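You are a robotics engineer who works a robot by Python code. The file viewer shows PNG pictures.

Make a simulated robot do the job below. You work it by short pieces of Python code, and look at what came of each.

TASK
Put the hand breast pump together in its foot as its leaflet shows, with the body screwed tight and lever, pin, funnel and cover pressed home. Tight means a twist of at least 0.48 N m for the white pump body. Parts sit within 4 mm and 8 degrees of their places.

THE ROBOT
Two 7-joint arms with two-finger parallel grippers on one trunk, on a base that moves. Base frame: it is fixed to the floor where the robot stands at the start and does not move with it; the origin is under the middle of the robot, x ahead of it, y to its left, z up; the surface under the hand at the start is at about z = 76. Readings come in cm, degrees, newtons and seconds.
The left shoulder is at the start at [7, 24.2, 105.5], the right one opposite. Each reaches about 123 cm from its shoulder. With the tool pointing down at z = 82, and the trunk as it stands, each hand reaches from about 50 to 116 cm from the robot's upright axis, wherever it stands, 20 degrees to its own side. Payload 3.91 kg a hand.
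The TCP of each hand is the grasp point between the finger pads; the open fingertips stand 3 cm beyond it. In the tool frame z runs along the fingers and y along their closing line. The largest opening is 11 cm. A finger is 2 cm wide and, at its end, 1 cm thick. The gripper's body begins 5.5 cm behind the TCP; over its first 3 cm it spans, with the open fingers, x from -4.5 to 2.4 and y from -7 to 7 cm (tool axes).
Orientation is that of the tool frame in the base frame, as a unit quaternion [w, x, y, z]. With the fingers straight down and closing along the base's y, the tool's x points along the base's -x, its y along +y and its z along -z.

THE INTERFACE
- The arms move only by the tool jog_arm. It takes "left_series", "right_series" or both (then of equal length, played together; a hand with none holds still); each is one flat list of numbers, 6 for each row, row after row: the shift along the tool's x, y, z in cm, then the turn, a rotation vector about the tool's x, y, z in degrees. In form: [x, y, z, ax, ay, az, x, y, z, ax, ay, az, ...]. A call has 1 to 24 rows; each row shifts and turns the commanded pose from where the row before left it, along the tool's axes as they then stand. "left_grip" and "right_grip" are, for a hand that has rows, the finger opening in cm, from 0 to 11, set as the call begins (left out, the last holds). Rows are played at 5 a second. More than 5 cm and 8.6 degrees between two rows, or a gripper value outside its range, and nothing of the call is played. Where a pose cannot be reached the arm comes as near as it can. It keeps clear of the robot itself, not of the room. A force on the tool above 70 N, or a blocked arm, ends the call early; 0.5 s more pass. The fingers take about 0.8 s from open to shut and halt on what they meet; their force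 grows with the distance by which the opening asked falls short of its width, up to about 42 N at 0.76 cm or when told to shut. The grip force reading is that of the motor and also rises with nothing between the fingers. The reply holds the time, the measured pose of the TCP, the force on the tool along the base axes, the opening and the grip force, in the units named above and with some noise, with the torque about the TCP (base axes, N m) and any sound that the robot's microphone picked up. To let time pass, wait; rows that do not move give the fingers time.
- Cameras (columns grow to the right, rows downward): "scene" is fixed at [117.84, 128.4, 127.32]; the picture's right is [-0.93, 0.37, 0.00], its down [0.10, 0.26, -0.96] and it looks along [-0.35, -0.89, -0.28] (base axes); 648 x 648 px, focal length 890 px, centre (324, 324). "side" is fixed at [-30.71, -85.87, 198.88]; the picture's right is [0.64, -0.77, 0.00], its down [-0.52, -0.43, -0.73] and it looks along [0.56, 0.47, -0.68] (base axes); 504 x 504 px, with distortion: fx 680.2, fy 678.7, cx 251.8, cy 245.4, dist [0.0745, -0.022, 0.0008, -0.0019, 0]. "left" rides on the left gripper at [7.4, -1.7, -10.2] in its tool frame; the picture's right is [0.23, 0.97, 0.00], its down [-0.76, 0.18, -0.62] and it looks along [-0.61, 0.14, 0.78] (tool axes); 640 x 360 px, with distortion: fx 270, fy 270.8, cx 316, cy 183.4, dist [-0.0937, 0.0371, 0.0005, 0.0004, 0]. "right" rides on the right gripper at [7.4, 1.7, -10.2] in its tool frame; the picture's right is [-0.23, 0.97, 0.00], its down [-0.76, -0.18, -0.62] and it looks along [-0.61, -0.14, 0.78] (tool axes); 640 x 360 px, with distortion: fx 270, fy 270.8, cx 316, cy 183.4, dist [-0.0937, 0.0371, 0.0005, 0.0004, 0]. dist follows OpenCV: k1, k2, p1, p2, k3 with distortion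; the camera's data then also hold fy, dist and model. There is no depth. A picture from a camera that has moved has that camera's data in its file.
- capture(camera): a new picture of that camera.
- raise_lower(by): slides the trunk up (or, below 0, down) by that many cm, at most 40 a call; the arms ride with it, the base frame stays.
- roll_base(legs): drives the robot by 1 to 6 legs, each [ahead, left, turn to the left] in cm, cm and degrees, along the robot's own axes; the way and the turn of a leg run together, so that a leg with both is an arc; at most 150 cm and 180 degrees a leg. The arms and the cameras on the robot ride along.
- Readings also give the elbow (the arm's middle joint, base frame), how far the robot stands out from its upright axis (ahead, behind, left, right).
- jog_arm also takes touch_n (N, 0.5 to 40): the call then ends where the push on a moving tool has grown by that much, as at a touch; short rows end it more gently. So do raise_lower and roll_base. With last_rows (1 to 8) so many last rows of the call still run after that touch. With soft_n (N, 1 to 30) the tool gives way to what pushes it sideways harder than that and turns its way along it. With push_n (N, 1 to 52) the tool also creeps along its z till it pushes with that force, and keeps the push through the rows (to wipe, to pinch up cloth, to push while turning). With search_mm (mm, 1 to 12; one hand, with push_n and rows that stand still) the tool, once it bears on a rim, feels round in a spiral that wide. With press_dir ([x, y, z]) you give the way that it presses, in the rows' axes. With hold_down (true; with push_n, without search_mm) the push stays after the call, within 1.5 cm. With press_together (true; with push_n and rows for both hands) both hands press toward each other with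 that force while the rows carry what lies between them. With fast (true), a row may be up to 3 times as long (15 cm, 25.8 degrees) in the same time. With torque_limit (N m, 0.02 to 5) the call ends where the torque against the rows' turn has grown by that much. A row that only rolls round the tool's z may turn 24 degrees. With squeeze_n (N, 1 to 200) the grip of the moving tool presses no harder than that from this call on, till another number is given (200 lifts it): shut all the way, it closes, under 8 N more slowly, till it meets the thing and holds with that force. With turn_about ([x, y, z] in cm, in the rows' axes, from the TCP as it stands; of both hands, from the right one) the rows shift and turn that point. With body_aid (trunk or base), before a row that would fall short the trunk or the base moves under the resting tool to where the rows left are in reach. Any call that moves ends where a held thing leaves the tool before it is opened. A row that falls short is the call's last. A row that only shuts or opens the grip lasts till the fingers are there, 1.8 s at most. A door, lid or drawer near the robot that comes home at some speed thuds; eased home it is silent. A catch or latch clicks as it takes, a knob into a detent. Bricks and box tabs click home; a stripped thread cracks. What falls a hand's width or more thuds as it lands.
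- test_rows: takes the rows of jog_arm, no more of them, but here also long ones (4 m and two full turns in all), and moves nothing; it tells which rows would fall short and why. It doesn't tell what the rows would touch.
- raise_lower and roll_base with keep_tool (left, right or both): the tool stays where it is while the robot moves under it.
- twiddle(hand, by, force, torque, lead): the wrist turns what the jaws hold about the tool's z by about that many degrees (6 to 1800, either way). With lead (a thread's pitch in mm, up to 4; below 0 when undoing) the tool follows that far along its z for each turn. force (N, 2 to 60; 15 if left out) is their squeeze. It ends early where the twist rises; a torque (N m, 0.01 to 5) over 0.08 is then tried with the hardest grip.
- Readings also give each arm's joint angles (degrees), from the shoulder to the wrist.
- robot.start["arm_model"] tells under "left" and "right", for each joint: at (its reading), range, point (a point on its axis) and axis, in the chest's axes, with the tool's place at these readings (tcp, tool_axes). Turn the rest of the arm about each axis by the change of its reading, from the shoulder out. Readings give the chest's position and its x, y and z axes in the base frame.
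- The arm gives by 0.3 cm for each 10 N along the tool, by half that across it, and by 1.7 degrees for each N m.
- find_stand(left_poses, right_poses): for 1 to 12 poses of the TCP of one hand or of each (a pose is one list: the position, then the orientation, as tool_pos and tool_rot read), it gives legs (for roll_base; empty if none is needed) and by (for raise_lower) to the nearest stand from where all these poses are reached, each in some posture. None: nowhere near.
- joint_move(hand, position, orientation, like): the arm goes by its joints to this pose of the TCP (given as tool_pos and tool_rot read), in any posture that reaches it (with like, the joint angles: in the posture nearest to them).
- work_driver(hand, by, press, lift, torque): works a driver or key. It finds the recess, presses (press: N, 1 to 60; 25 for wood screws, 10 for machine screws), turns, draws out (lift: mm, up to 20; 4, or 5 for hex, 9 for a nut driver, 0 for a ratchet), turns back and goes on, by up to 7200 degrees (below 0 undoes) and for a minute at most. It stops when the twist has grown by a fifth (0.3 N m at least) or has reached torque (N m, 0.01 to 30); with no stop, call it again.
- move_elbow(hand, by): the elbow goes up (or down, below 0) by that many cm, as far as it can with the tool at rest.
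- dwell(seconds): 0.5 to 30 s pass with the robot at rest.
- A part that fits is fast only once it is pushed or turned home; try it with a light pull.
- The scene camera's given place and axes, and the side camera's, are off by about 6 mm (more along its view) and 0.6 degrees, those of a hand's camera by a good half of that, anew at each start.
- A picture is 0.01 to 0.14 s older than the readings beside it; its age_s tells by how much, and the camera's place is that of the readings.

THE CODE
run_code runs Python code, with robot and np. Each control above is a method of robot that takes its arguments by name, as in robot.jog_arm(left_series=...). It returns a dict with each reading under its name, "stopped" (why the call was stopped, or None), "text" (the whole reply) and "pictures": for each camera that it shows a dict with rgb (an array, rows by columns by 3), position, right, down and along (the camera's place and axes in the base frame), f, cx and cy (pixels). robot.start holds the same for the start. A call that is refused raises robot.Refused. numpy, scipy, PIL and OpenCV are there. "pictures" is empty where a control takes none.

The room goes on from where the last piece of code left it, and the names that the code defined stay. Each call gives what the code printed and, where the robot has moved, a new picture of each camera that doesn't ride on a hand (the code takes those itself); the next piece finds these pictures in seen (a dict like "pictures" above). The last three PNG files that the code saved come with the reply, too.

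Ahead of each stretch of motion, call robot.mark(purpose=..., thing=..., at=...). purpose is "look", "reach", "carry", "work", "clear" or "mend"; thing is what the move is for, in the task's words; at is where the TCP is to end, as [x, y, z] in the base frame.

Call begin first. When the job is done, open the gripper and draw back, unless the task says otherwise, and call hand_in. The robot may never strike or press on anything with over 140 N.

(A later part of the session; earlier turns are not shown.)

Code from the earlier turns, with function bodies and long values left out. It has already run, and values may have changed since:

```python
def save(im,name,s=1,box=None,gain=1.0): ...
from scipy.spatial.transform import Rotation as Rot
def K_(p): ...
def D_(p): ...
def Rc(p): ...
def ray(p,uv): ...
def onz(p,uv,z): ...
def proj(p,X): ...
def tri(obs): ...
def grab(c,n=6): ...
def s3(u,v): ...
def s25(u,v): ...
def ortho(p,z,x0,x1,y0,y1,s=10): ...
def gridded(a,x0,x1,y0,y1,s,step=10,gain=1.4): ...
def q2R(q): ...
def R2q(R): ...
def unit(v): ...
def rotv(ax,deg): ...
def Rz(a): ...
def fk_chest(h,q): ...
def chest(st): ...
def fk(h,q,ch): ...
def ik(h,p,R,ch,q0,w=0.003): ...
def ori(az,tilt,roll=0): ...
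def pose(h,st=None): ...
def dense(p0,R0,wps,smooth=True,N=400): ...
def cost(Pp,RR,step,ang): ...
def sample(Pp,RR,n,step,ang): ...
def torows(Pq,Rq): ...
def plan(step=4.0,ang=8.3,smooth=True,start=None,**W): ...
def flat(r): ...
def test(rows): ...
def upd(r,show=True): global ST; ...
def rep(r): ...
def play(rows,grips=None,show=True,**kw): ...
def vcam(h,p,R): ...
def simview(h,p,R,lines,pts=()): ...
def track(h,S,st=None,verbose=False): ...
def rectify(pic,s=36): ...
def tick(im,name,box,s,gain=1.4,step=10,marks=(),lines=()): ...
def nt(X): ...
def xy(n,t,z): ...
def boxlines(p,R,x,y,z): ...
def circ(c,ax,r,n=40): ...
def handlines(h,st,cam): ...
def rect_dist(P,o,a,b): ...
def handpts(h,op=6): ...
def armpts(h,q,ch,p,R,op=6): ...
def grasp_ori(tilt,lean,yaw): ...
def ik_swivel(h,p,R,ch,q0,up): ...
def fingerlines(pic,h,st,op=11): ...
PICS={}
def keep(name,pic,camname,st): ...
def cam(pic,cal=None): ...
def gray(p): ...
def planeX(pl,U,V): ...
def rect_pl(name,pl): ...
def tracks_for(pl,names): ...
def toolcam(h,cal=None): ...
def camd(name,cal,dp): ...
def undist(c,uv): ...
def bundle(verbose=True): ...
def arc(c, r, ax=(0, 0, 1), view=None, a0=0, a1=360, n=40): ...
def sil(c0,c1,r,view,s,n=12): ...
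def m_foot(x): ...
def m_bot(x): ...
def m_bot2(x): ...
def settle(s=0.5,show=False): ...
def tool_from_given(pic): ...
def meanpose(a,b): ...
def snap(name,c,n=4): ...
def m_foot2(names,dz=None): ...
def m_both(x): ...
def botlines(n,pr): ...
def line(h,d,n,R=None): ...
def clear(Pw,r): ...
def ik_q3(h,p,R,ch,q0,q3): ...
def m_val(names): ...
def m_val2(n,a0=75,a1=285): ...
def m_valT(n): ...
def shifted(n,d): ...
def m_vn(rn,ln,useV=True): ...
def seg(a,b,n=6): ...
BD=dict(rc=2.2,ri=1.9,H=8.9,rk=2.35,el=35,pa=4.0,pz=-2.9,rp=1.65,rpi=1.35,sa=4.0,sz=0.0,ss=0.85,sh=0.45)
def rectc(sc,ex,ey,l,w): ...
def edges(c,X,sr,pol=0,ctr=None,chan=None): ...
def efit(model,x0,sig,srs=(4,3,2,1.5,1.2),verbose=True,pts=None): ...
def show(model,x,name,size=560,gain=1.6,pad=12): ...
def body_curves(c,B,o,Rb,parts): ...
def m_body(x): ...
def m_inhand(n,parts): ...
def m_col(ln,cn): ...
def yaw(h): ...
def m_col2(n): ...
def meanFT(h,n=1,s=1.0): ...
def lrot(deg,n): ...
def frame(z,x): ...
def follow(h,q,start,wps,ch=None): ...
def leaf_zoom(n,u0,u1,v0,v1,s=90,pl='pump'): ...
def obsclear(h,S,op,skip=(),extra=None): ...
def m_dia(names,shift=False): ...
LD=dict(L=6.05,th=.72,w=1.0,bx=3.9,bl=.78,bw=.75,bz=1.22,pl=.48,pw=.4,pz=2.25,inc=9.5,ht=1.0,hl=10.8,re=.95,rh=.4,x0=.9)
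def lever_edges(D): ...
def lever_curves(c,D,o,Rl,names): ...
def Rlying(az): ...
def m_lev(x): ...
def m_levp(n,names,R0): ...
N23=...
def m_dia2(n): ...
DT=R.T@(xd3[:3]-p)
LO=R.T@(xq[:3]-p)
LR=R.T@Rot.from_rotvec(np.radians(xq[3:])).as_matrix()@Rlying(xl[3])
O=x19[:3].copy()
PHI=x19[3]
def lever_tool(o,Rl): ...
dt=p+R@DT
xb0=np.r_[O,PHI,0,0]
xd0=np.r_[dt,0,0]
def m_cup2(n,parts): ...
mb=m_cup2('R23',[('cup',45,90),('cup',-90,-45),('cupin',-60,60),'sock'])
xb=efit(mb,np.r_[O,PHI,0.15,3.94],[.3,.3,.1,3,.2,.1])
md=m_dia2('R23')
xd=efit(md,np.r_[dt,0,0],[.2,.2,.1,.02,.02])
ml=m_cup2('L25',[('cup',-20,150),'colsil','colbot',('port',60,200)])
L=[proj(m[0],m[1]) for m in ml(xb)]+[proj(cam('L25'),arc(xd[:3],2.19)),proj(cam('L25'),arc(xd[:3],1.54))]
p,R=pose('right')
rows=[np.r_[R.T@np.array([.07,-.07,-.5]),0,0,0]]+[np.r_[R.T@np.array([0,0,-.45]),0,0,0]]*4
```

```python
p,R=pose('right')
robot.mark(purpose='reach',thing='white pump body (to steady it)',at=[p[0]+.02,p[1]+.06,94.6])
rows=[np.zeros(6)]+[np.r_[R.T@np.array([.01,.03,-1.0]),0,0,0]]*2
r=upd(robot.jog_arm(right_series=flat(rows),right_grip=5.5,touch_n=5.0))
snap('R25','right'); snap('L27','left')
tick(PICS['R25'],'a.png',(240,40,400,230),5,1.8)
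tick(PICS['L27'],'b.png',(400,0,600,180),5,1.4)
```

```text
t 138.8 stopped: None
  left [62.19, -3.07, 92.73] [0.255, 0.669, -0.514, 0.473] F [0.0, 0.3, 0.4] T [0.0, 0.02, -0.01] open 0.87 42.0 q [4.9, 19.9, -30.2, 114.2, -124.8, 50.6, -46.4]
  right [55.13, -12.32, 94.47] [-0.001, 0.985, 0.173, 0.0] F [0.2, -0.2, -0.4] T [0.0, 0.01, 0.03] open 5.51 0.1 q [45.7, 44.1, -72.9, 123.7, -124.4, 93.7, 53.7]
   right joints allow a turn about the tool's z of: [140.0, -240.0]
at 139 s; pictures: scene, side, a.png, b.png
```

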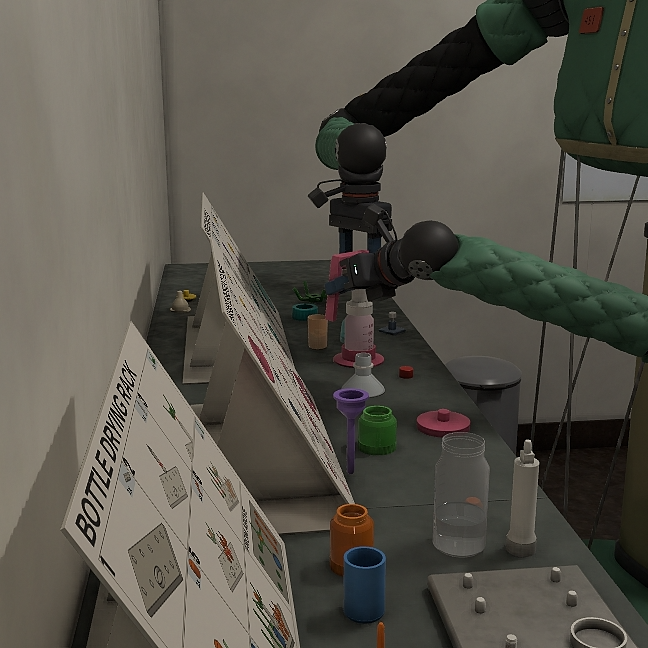

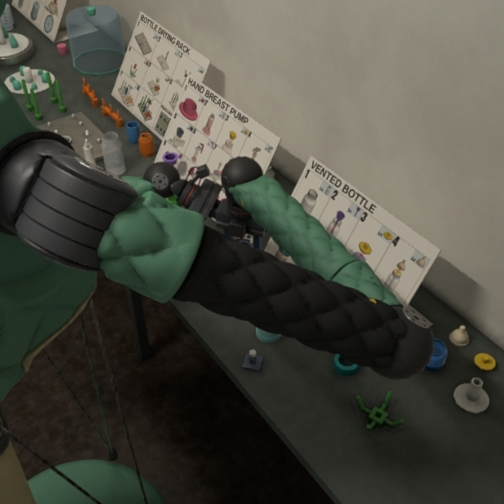

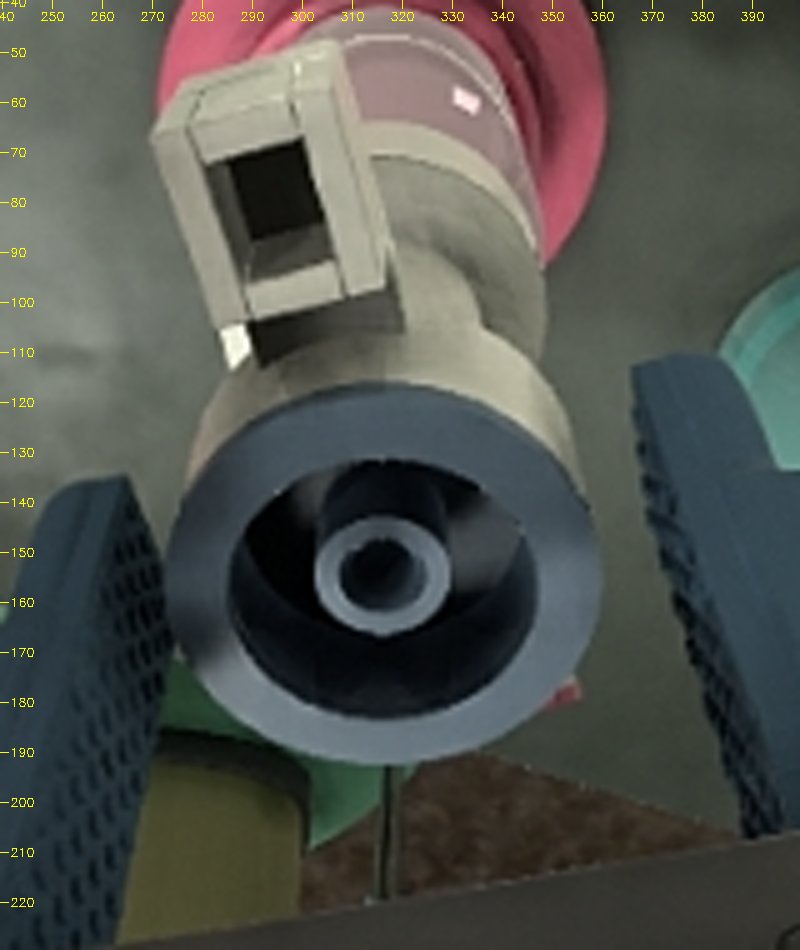

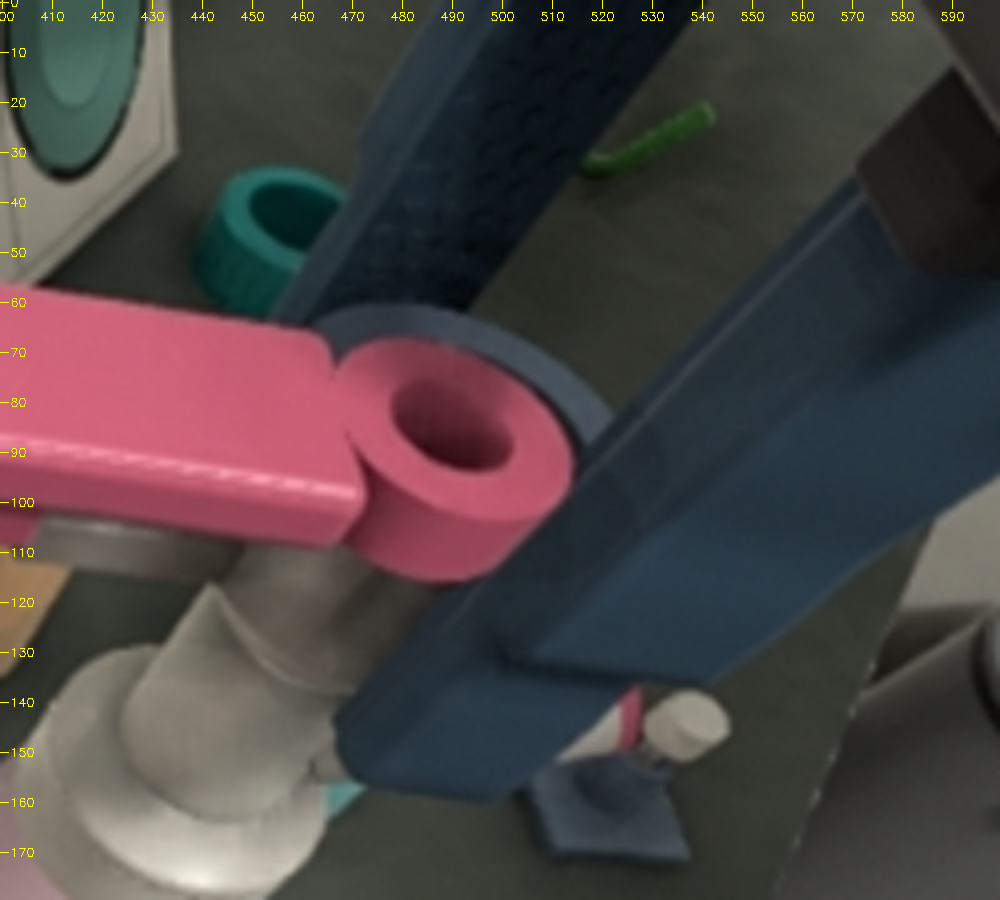

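```python
def m_dia3(n):
    def m(x):
        c=cam(n); v=c['position']; a=unit([x[3],x[4],1]); t=x[:3]
        return [(c,arc(t,x[5],a,v,-60,60),1,t),(c,arc(t,x[5],a,v,100,230),1,t),(c,arc(t,x[6],a,v),-1,t)]
    return m
md=m_dia3('R25'); xd=efit(md,np.r_[55.15,-12.28,93.8,0,0,2.19,1.54],[.2,.2,.3,.03,.03,.001,.03])
def m_sock(n,parts=('sock','hole')):
    def m(x):
        B=dict(BD); B['sz']=0; B['sa']=0; B['sl'],B['sw'],B['hl'],B['hw']=x[4:8]
        return body_curves(cam(n),B,x[:3],Rz(x[3]),parts)
    return m
ms=m_sock('R25'); s0=O+Rz(PHI)@np.array([-3.94,0,.2])
xs=efit(ms,np.r_[s0,201,.87,.79,.54,.44],[.2,.2,.2,3,.03,.03,.03,.03])
L=[proj(m[0],m[1]) for m in md(xd)+ms(xs)]
tick(PICS['R25'],'a.png',(260,40,380,200),6,1.8,lines=L)
p,R=PICS['R25']['tool']; print('flange in tool',R.T@(xd[:3]-p),'socket in tool',R.T@(xs[:3]-p), 'sock-flange',Rz(xs[3]).T@(xs[:3]-xd[:3]))
```

```text
fit [55.2, -12.23, 93.71, -0.0, -0.0, 2.19, 1.55] med px 0.13
fit [58.85, -10.84, 93.58, 201.46, 0.88, 0.76, 0.54, 0.44] med px 0.14
flange in tool [ 0.06 -0.1   0.78] socket in tool [ 3.97 -0.16  0.92] sock-flange [-3.91  0.04 -0.13]
at 139 s; pictures: a.png
```

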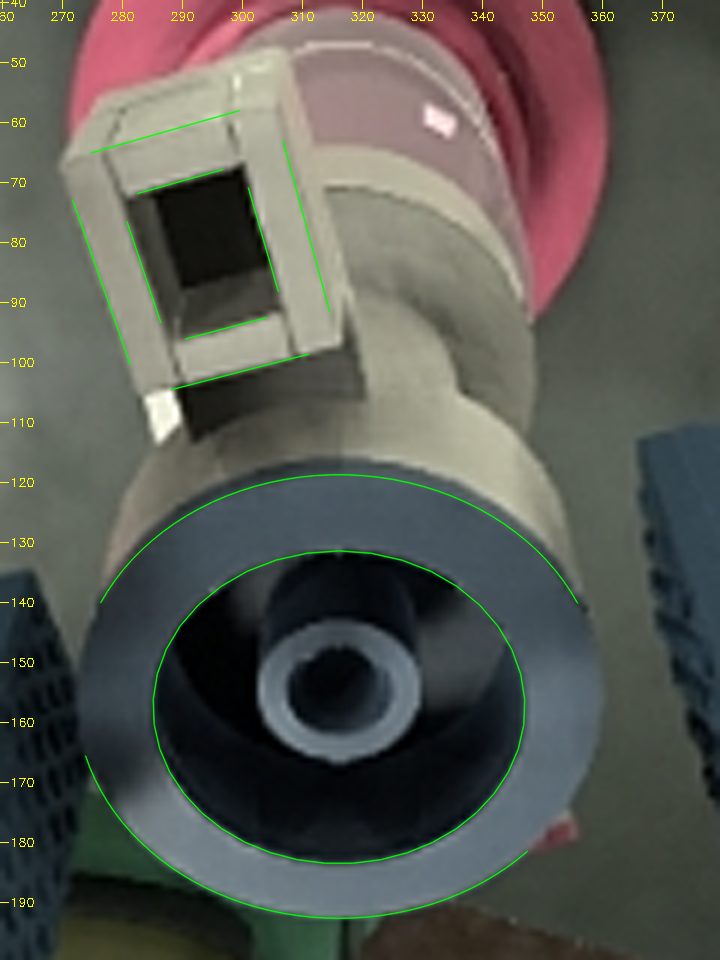

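```python
print('LR',np.round(LR,3),'TCP in lever frame',-LR.T@LO)
pl,Rl_=PICS['L27']['tool']; c=cam('L27')
def T(q): return pl+np.array(q,float)@Rl_.T
L=[]
for y in (0.44,1.44,1.94,2.44):
    L.append(proj(c,T([[1,y,z] for z in np.linspace(-4,3,8)])))
for z in (3,2,1,0,-1,-2):
    L.append(proj(c,T([[1,y,z] for y in np.linspace(0.44,2.44,5)])))
tick(PICS['L27'],'a.png',(250,100,420,240),6,1.6,lines=L)
tick(PICS['L27'],'b.png',(250,100,420,240),6,1.6)
print(sorted(PICS.keys()))
```

```text
LR [[ 0.13  0.43  0.89]
 [ 0.99  0.01 -0.14]
 [-0.07  0.9  -0.42]] TCP in lever frame [-6.44 -2.27 -4.32]
['C0', 'C10', 'C11', 'C12', 'C13', 'C14', 'C15', 'C16', 'C17', 'C2', 'C3', 'C4', 'C5', 'C6', 'C7', 'C8', 'C9', 'L0', 'L1', 'L10', 'L11', 'L12', 'L13', 'L14', 'L15', 'L16', 'L17', 'L18', 'L19', 'L2', 'L20', 'L21', 'L22', 'L23', 'L24', 'L25', 'L26', 'L27', 'L3', 'L3b', 'L4', 'L5', 'L6', 'L7', 'L8', 'L9', 'R0', 'R1', 'R10', 'R11', 'R12', 'R13', 'R14', 'R15', 'R16', 'R17', 'R18', 'R19', 'R2', 'R20', 'R21', 'R22', 'R23', 'R24', 'R25', 'R2b', 'R2c', 'R3', 'R4', 'R5', 'R6', 'R7', 'R8', 'R9', 'S0', 'S1', 'S10', 'S11', 'S2', 'S3', 'S4', 'S5', 'S6', 'S7', 'S8', 'S9']
at 139 s; pictures: a.png, b.png
```

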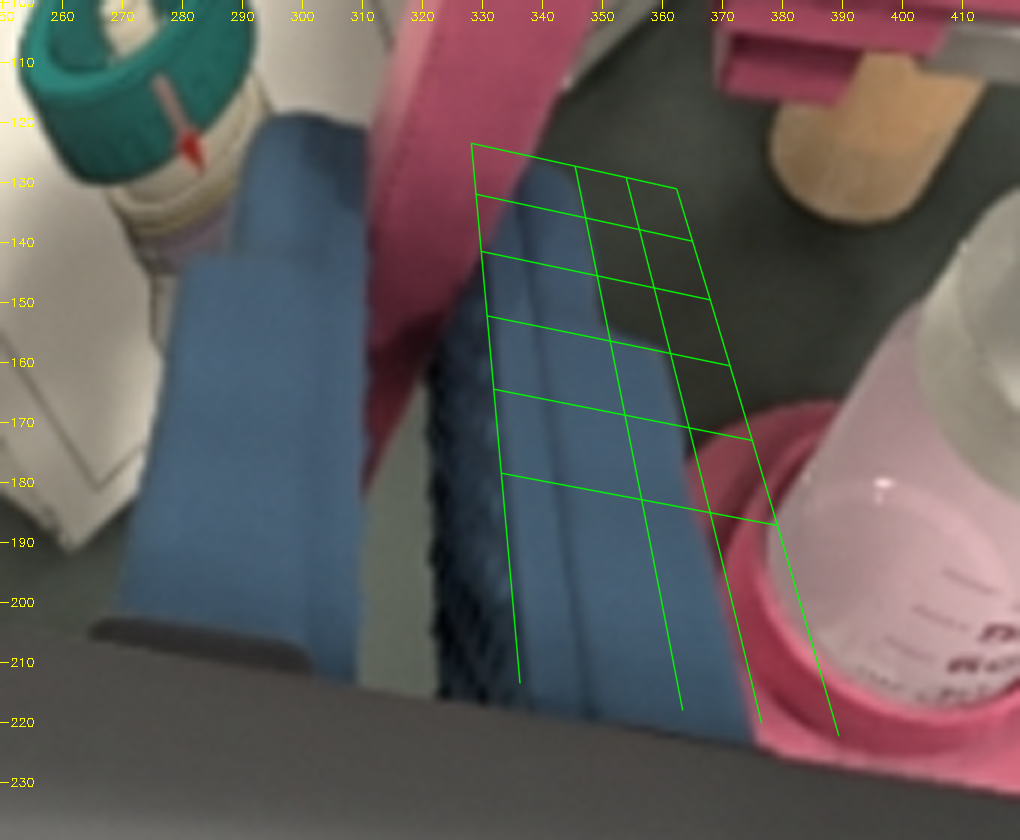

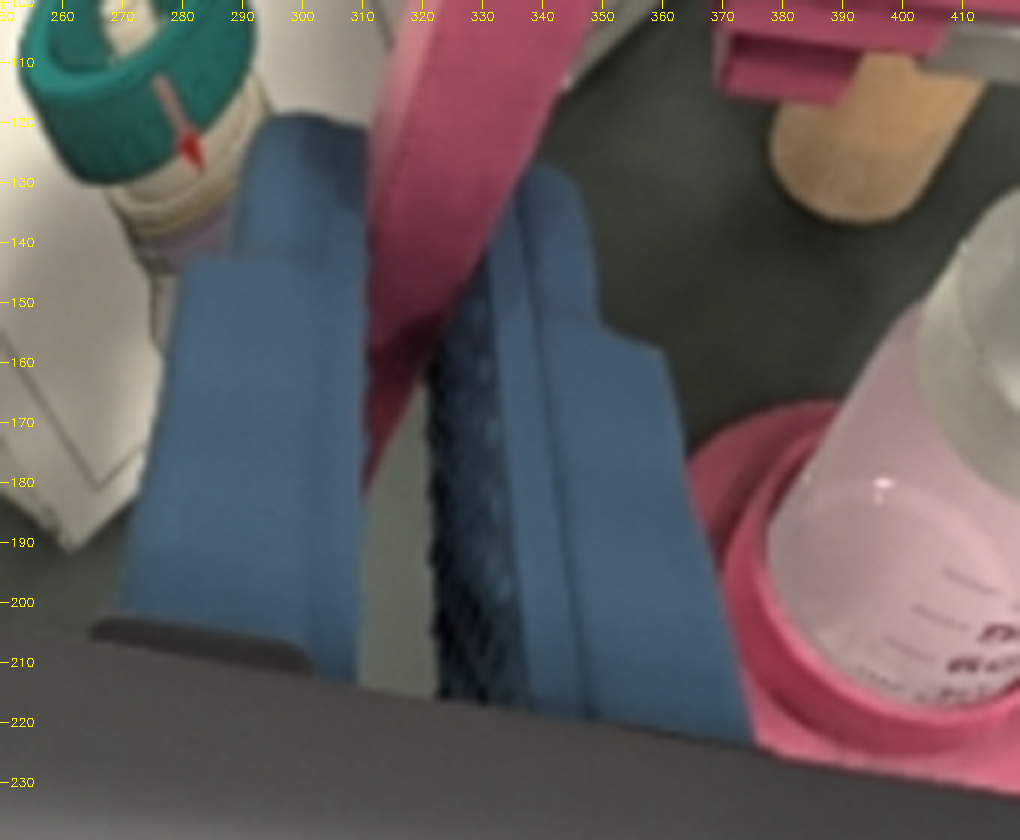

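```python
pl,Rl_=PICS['L27']['tool']; lo=pl+Rl_@LO; lR=Rl_@LR
print('lever by left',lo,np.round(Rot.from_matrix(lR).as_euler('ZYX',degrees=True),2), list(lever_edges(LD).keys()), N23)
c=cam('R25')
E=lever_edges(LD)
L=[proj(c,lo+E[k][0]@lR.T) for k in E]+[proj(c,arc(lo,LD['rh'])),proj(c,arc(lo,LD['re']))]
tick(PICS['R25'],'a.png',(90,0,290,190),5,1.3,lines=L)
tick(PICS['R25'],'b.png',(90,0,290,190),5,1.3)
```

```text
lever by left [56.89 -7.32 96.97] [-160.15    0.16    0.09] ['top_n', 'bot1_n', 'ho_n', 'hoS_n', 'hi_n', 'hiS_n', 'hend_n', 'ptip_n', 'po_n', 'bo_n', 'pi_n', 'bi_n', 'bbot_n', 'top_f', 'bot1_f', 'ho_f', 'hoS_f', 'hi_f', 'hiS_f', 'hend_f', 'ptip_f', 'po_f', 'bo_f', 'pi_f', 'bi_f', 'bbot_f', 'elb'] ['top_f', 'bot1_n', 'hoS_n', 'hiS_n', 'ptip_n', 'po_n', 'pi_n', 'bo_n', 'bi_n', 'bbot_n', 'hole', ('eye', 0, 5, 110), ('eye', -0.72, -110, -20)]
at 139 s; pictures: a.png, b.png
```

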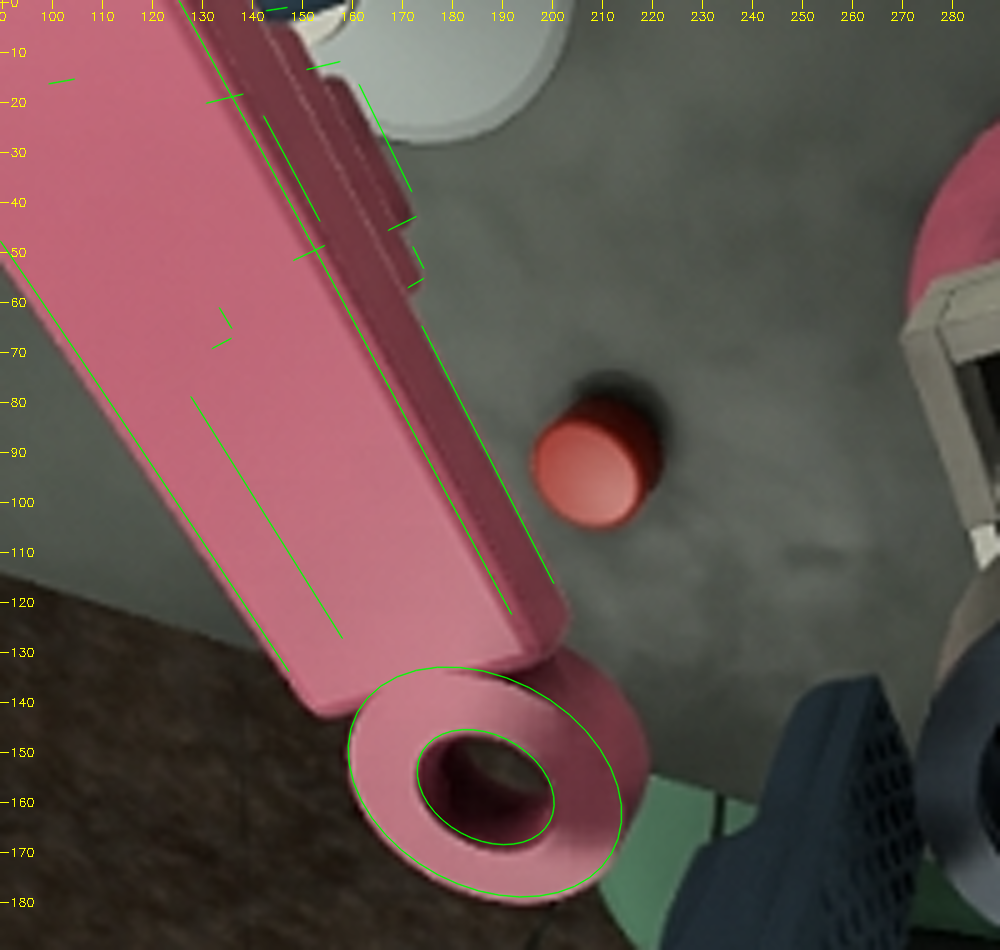

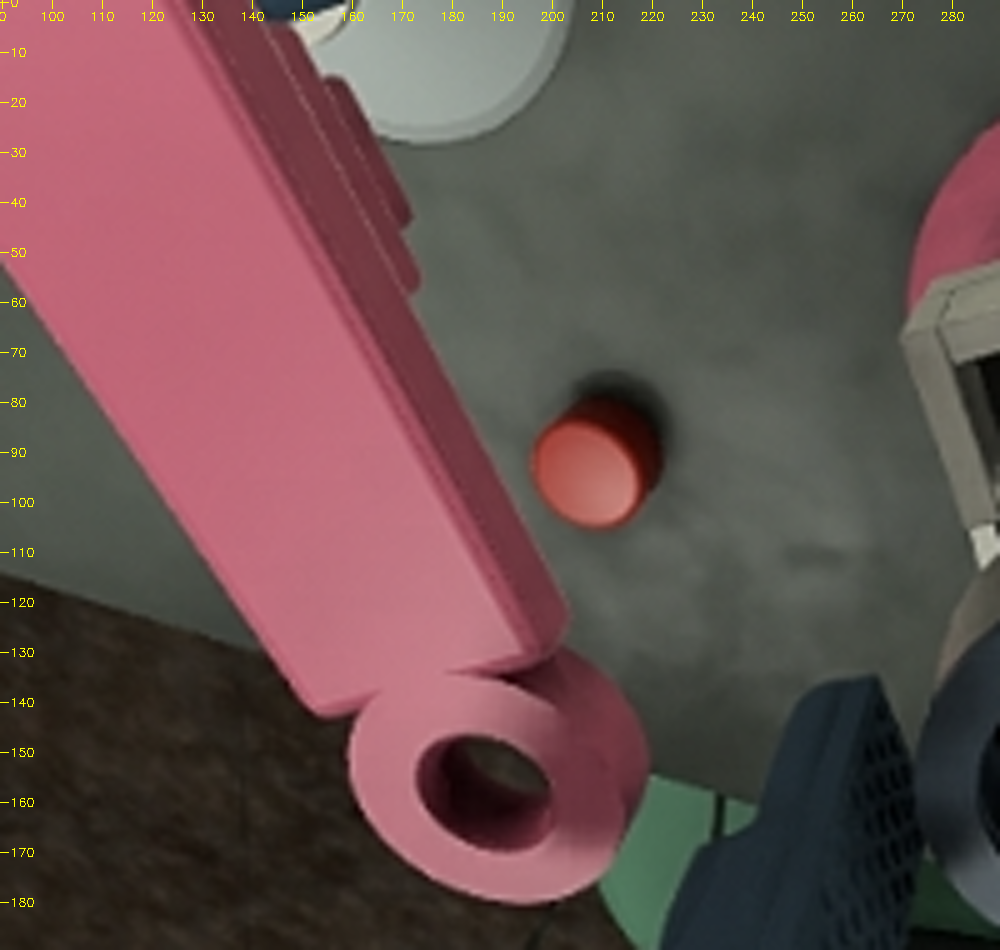

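```python
SK=xs[:3].copy(); PHI=201.3; Rb=Rz(PHI); O=np.r_[xd[:2],93.44]
oL=SK+Rb@np.array([LD['bx'],0,0])
def LW(d): return lever_tool(oL+Rb@np.array(d,float),Rb)
wl=[LW([-3.1,-1.2,3.3]),LW([-1.9,-0.1,3.15]),LW([-0.05,0,2.9])]
p,R=pose('right'); pr=p+R@np.array([0,-0.11,0])
rows,S=plan(step=1.2,ang=4,left=wl)
n=len(rows['left']); rr=np.zeros((n,6)); rr[0,1]=-0.11; rows['right']=rr
print(n,test(rows))
print(np.round([Rb.T@(a+b@LO-oL) for a,b in zip(*S['left'])],2))
```

```text
5 5 rows: every row is in reach
[[-3.33 -3.93  3.47]
 [-3.22 -2.69  3.39]
 [-2.98 -1.48  3.31]
 [-2.28 -0.55  3.2 ]
 [-1.21 -0.11  3.06]
 [-0.05 -0.    2.9 ]]
at 139 s; pictures: scene, side
```

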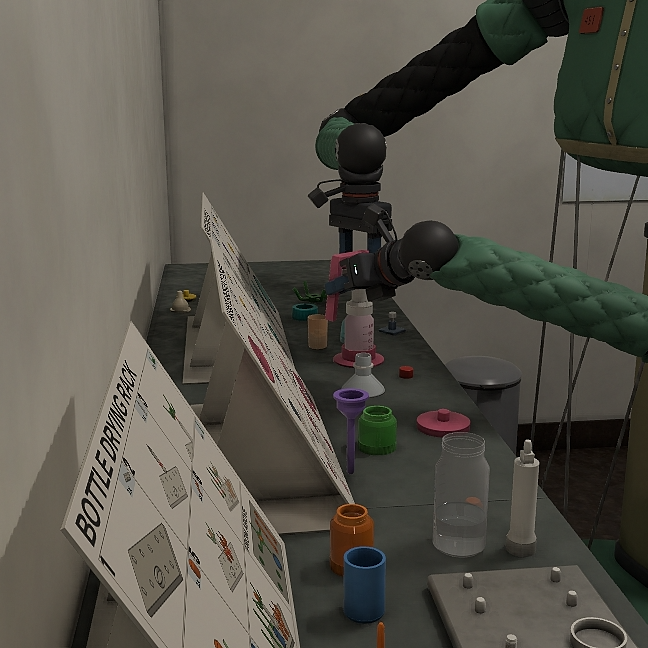

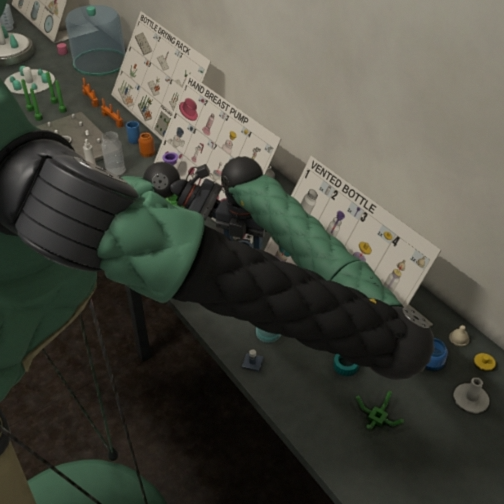

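```python
rows,S=plan(step=0.9,ang=4,left=wl)
n=len(rows['left']); rr=np.zeros((n,6)); rr[0,1]=-0.11; rows['right']=rr
robot.mark(purpose='carry',thing='lever',at=[float(v) for v in wl[-1][0]])
r=play(rows,grips=dict(right=0.0),squeeze_n=200)
snap('R26','right'); snap('L28','left')
tick(PICS['R26'],'a.png',(220,0,400,230),4,1.5)
tick(PICS['L28'],'b.png',(300,20,560,220),5,1.4)
```

```text
t 140.7 stopped: None
  left [60.39, -7.74, 92.13] [0.248, 0.677, -0.505, 0.475] F [0.9, -0.1, -0.6] T [0.0, 0.01, 0.01] open 0.87 42.3 q [3.3, 15.3, -32.3, 114.2, -132.6, 50.4, -43.2]
  right [55.1, -12.29, 94.58] [-0.002, 0.985, 0.172, 0.002] F [0.3, -0.1, 1.6] T [0.02, -0.01, 0.01] open 4.28 41.6 q [46.2, 44.1, -73.6, 123.6, -124.3, 93.2, 54.0]
   left joints allow a turn about the tool's z of: [200.0, -80.0] | right joints allow a turn about the tool's z of: [140.0, -240.0]
at 141 s; pictures: scene, side, a.png, b.png
```

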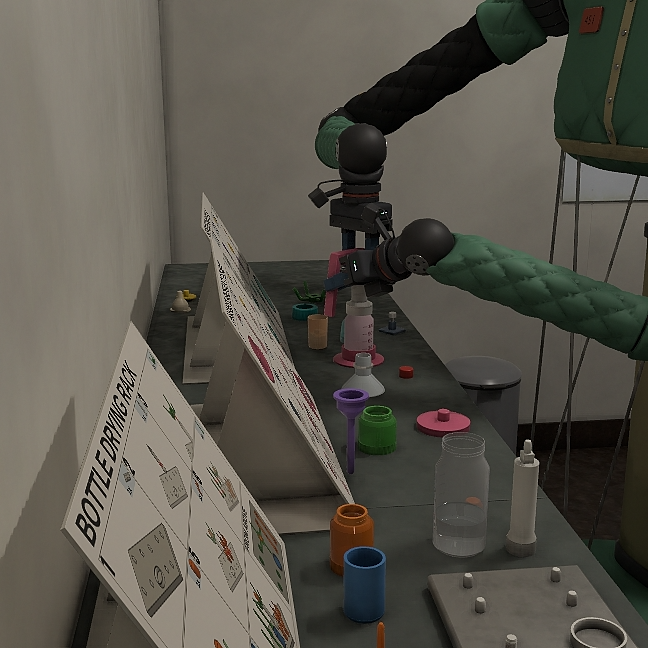

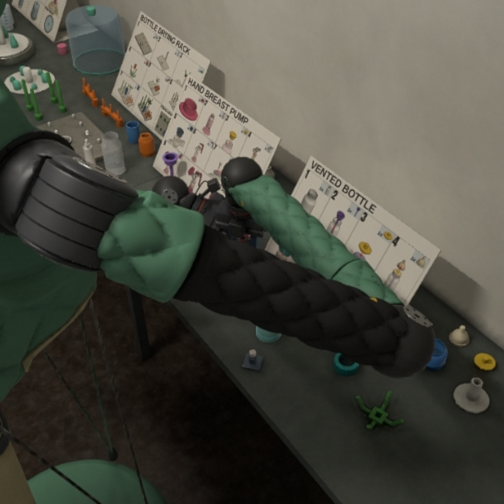

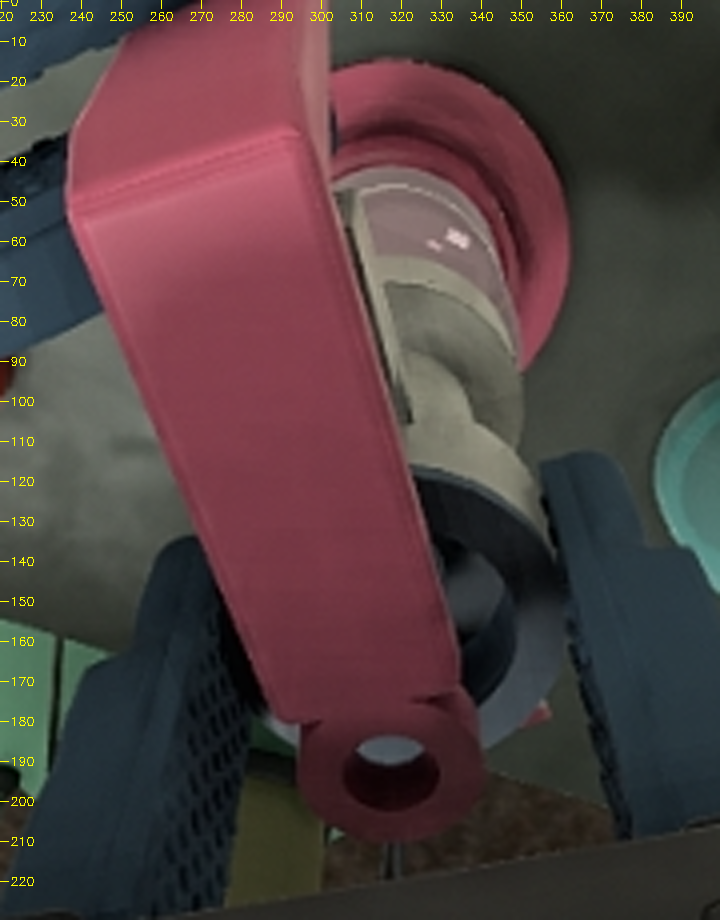

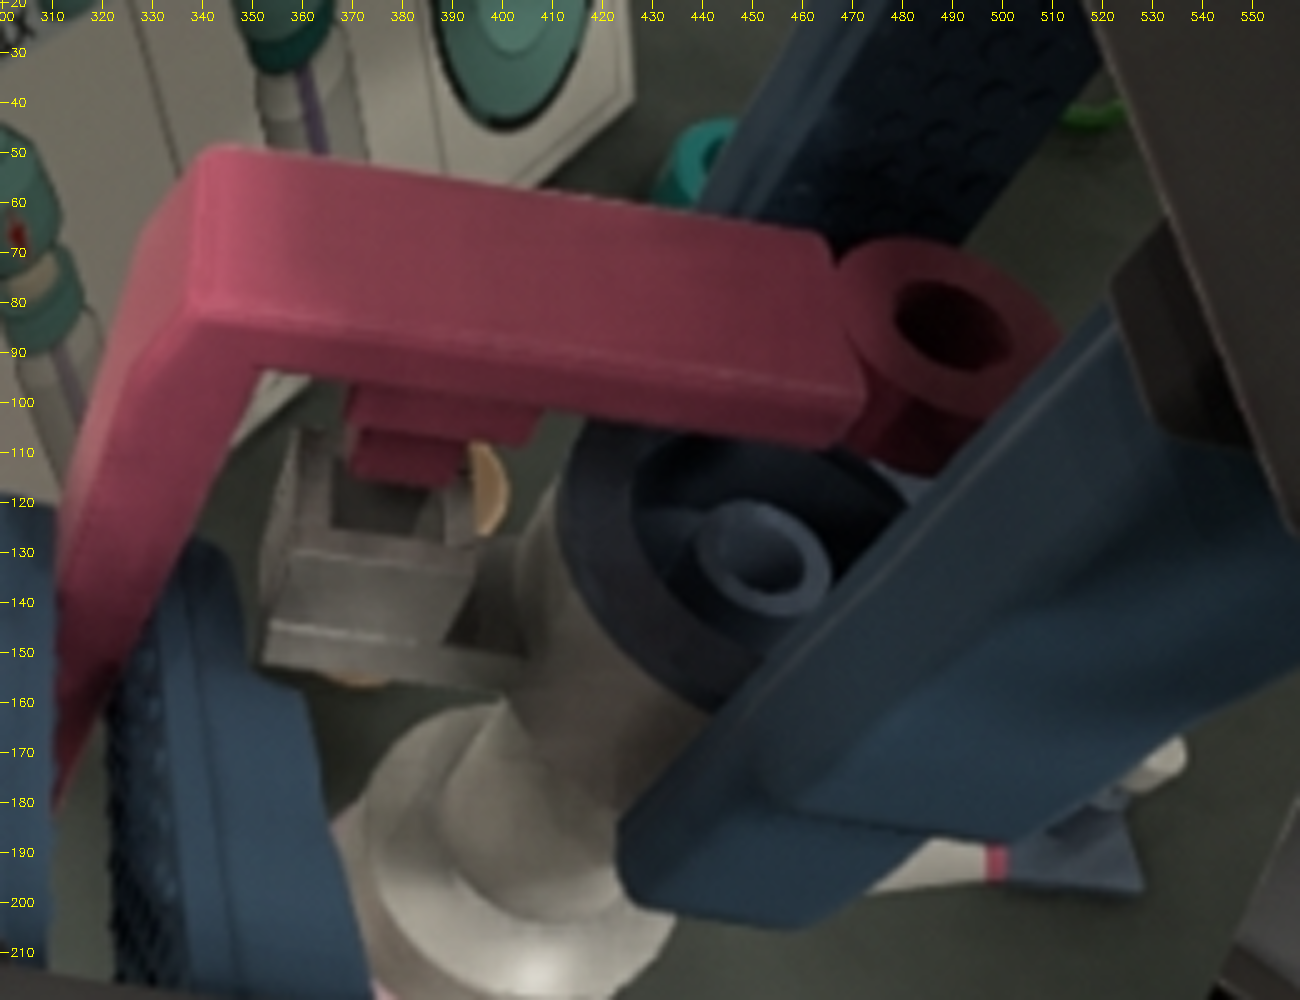

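```python
BD.update(sl=.88,sw=.76,hl=.54,hw=.44,sa=3.91,sz=.14)
pl,Rl_=PICS['L28']['tool']; lo=pl+Rl_@LO; lR=Rl_@LR
print('lever by left',lo,np.round(Rot.from_matrix(lR).as_euler('ZYX',degrees=True),2))
def m_topL(n):
    def m(x):
        c=cam(n); Rx=Rz(x[3]); o=x[:3]; t=o+[0,0,.27]; v=c['position']
        return body_curves(c,BD,o,Rx,['sock','hole'])+[(c,arc(t,1.55,[0,0,1],v,-120,-20),-1,t),(c,arc(t,2.19,[0,0,1],v,-110,-20),1,t)]
    return m
mL=m_topL('L28'); x0=np.r_[O,PHI]
E=lever_edges(LD); c=cam('L28')
LL=[proj(c,lo+E[k][0]@lR.T) for k in N23 if isinstance(k,str) and k!='hole']+[proj(c,arc(lo,LD['rh']))]
tick(PICS['L28'],'a.png',(330,40,520,180),6,1.8,lines=[proj(m[0],m[1]) for m in mL(x0)]+LL)
c=cam('R26'); t=O+[0,0,.27]
LRr=[proj(c,lo+E[k][0]@lR.T) for k in ('top_n','top_f','elb','bot1_f','hoS_f','hoS_n')]+[proj(c,arc(lo,LD['rh'])),proj(c,arc(lo,LD['re']))]
tick(PICS['R26'],'b.png',(220,10,380,220),5,1.8,lines=LRr+[proj(m[0],m[1]) for m in body_curves(c,BD,O,Rb,['sock'])]+[proj(c,arc(t,2.19)),proj(c,arc(t,1.55))])
```

```text
lever by left [ 55.23 -12.17  96.41] [-158.61    0.08   -0.11]
at 141 s; pictures: a.png, b.png
```

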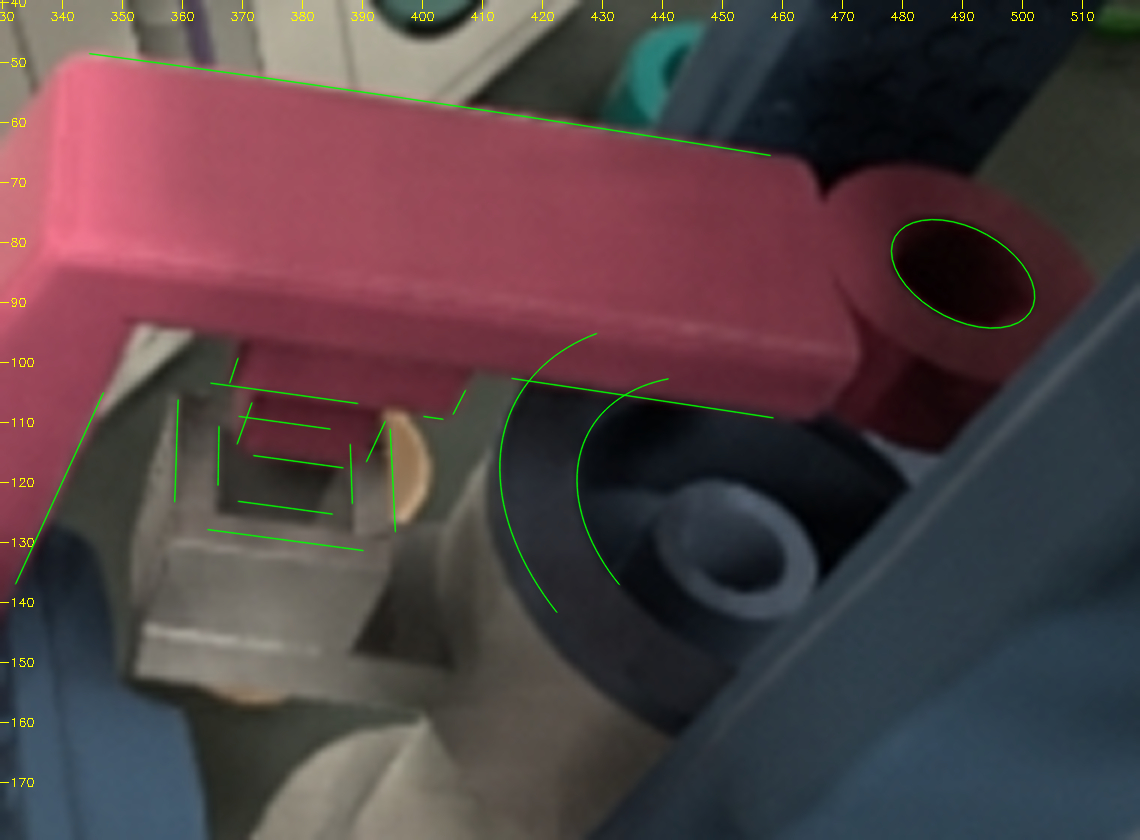

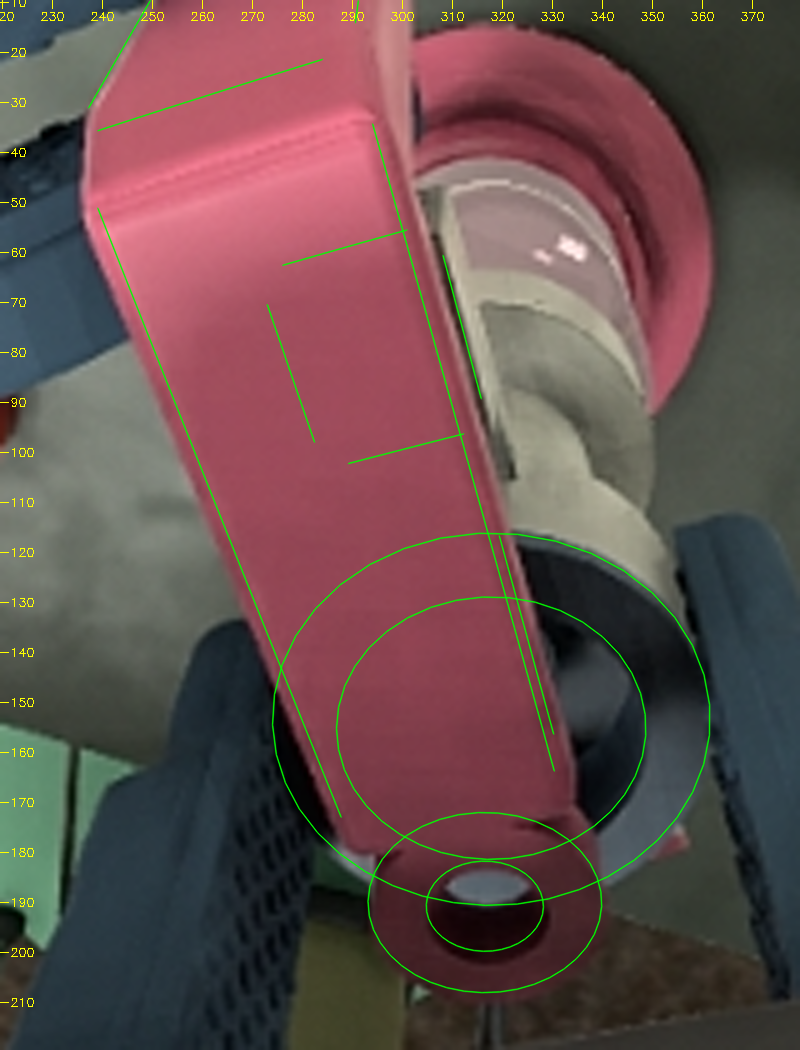

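```python
def m_joint(nl,nr,lR0,sockparts=True):
    def m(x):
        o=O; Rx=Rz(x[3]); l=O+x[:3]; Rl=Rz(x[4]+1e-9)@lR0; t=o+[0,0,.27]
        cl=shifted(nl,x[5:8]); cr=shifted(nr,x[8:11]); D2=dict(LD); D2['w']=x[11]
        vl=cl['position']; vr=cr['position']; out=[]
        if sockparts:
            out+=body_curves(cl,BD,o,Rx,[('sock',0,1),('hole',0,1,2)])
        out+=lever_curves(cl,LD,l,Rl,['top_f','bot1_n','hiS_n','hole']+(['ptip_n','po_n','bo_n','bi_n'] if sockparts else []))
        out+=lever_curves(cr,D2,l,Rl,['top_n','bot1_f','hole',('eye',0,-60,60)])
        out+=[(cr,arc(t,1.55,[0,0,1],vr,-130,-60),-1,t),(cr,arc(t,2.19,[0,0,1],vr,-150,-95),1,t)]
        return out
    return m
mj=m_joint('L28','R26',lR); x0=np.r_[lo-O,PHI,0,0,0,0,0,0,0,.95]
xj=efit(mj,x0,[.2,.2,.15,.5,.5,.1,.1,.1,.1,.1,.1,.05],srs=(3,2,1.5,1.2))
M=mj(xj)
tick(PICS['L28'],'a.png',(330,40,520,180),6,1.8,lines=[proj(m[0],m[1]) for m in M if m[0]['cam']=='left'])
tick(PICS['R26'],'b.png',(220,10,380,220),5,1.8,lines=[proj(m[0],m[1]) for m in M if m[0]['cam']=='right'])
Rl=Rz(xj[4])@lR
print('peg tip - hole, body frame',Rz(xj[3]).T@(xj[:3]+Rl@np.array([-LD['bx'],0,-LD['pz']]))-[-BD['sa'],0,BD['sz']])
```

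```text
fit [0.05, 0.03, 2.98, 203.4, 0.25, 0.01, -0.01, 0.01, 0.06, 0.01, -0.09, 0.96] med px 0.18
peg tip - hole, body frame [-0.04  0.11  0.54]
at 141 s; pictures: a.png, b.png
```

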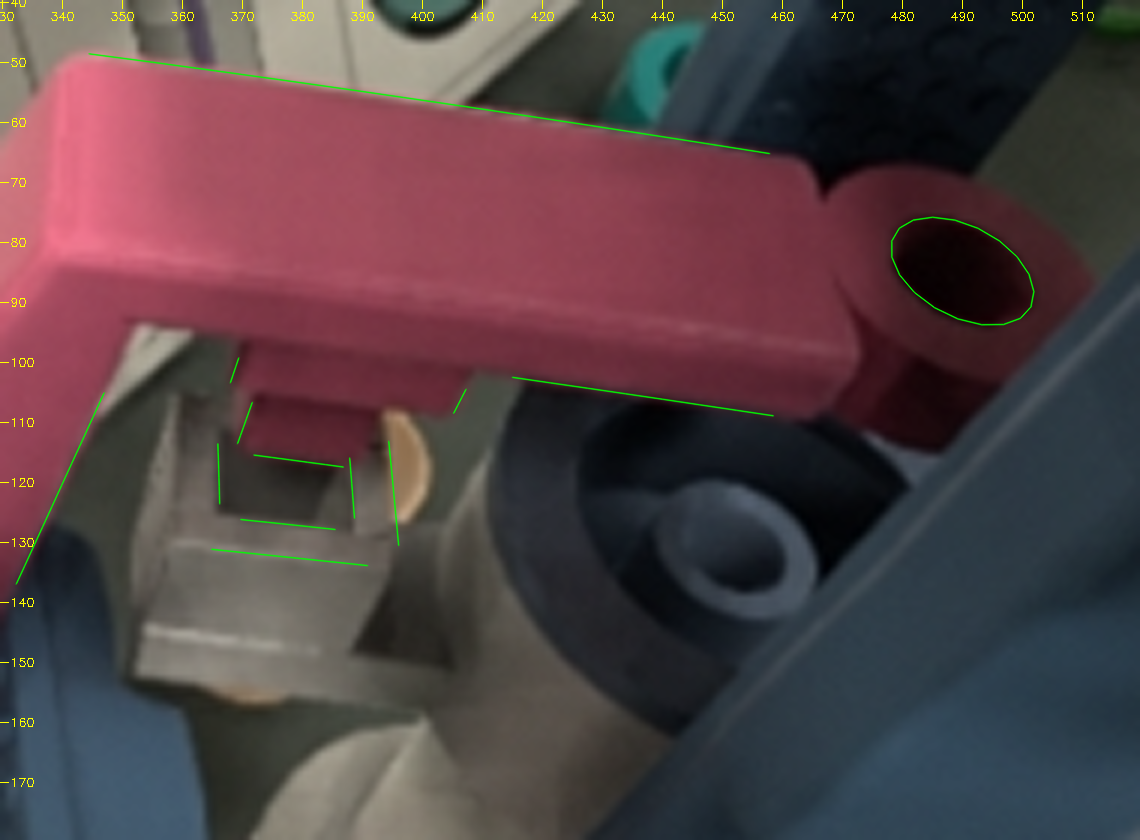

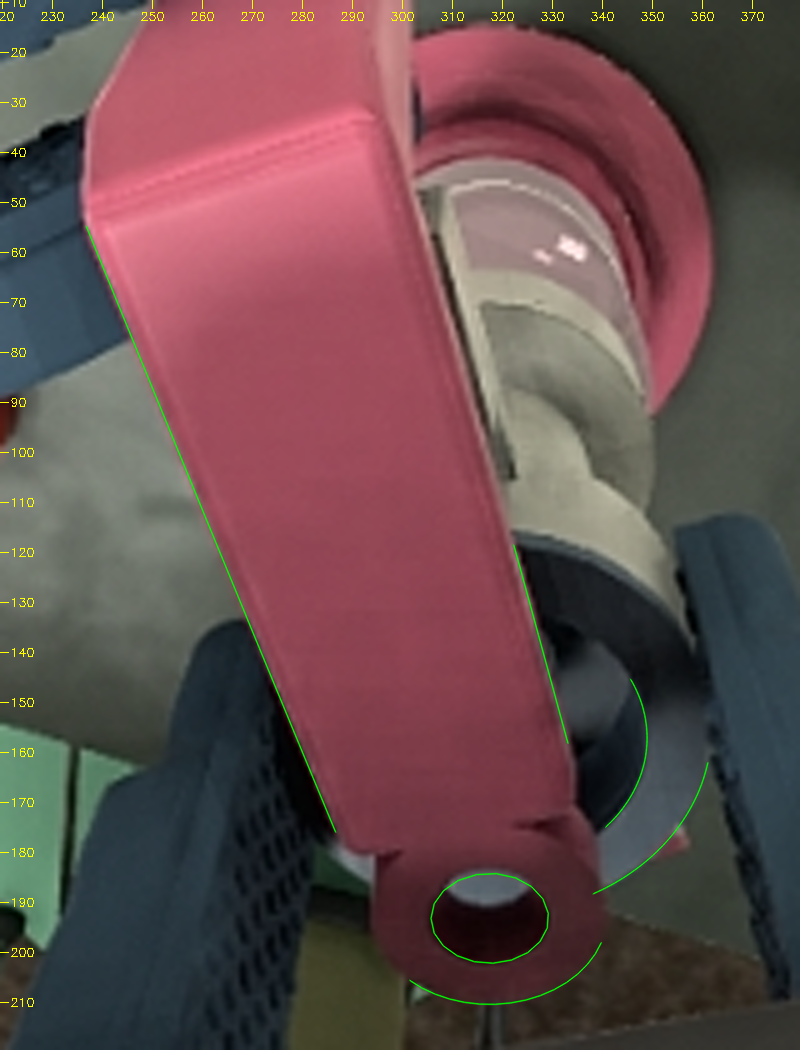

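```python
def m_j2(x):
    out=mj(x)[2:]   # without the outer socket edges
    cr=shifted('R26',x[8:11]); Rx=Rz(x[3]); sc=O+Rx@np.array([-BD['sa'],0,BD['sz']])
    X=rectc(sc,Rx[:,0],Rx[:,1],BD['sl'],BD['sw'])[3]
    return out+[(cr,X,-1,sc)]
xj=efit(m_j2,x0,[.2,.2,.15,.1,.3,.1,.1,.1,.1,.1,.1,.05],srs=(2.5,2,1.5,1.2))
M=m_j2(xj)
tick(PICS['L28'],'a.png',(345,90,425,160),12,2.2,lines=[proj(m[0],m[1]) for m in M if m[0]['cam']=='left'])
tick(PICS['R26'],'b.png',(285,40,345,120),10,1.8,lines=[proj(m[0],m[1]) for m in M if m[0]['cam']=='right'])
Rl=Rz(xj[4])@lR
dP=Rz(xj[3]).T@(xj[:3]+Rl@np.array([-LD['bx'],0,-LD['pz']]))-[-BD['sa'],0,BD['sz']]
print('peg tip - hole, body frame',dP)
```

```text
fit [0.1, 0.06, 3.1, 201.27, 0.27, 0.06, -0.01, 0.12, 0.08, 0.04, -0.02, 0.95] med px 0.23
peg tip - hole, body frame [-0.11 -0.05  0.67]
at 141 s; pictures: a.png, b.png
```

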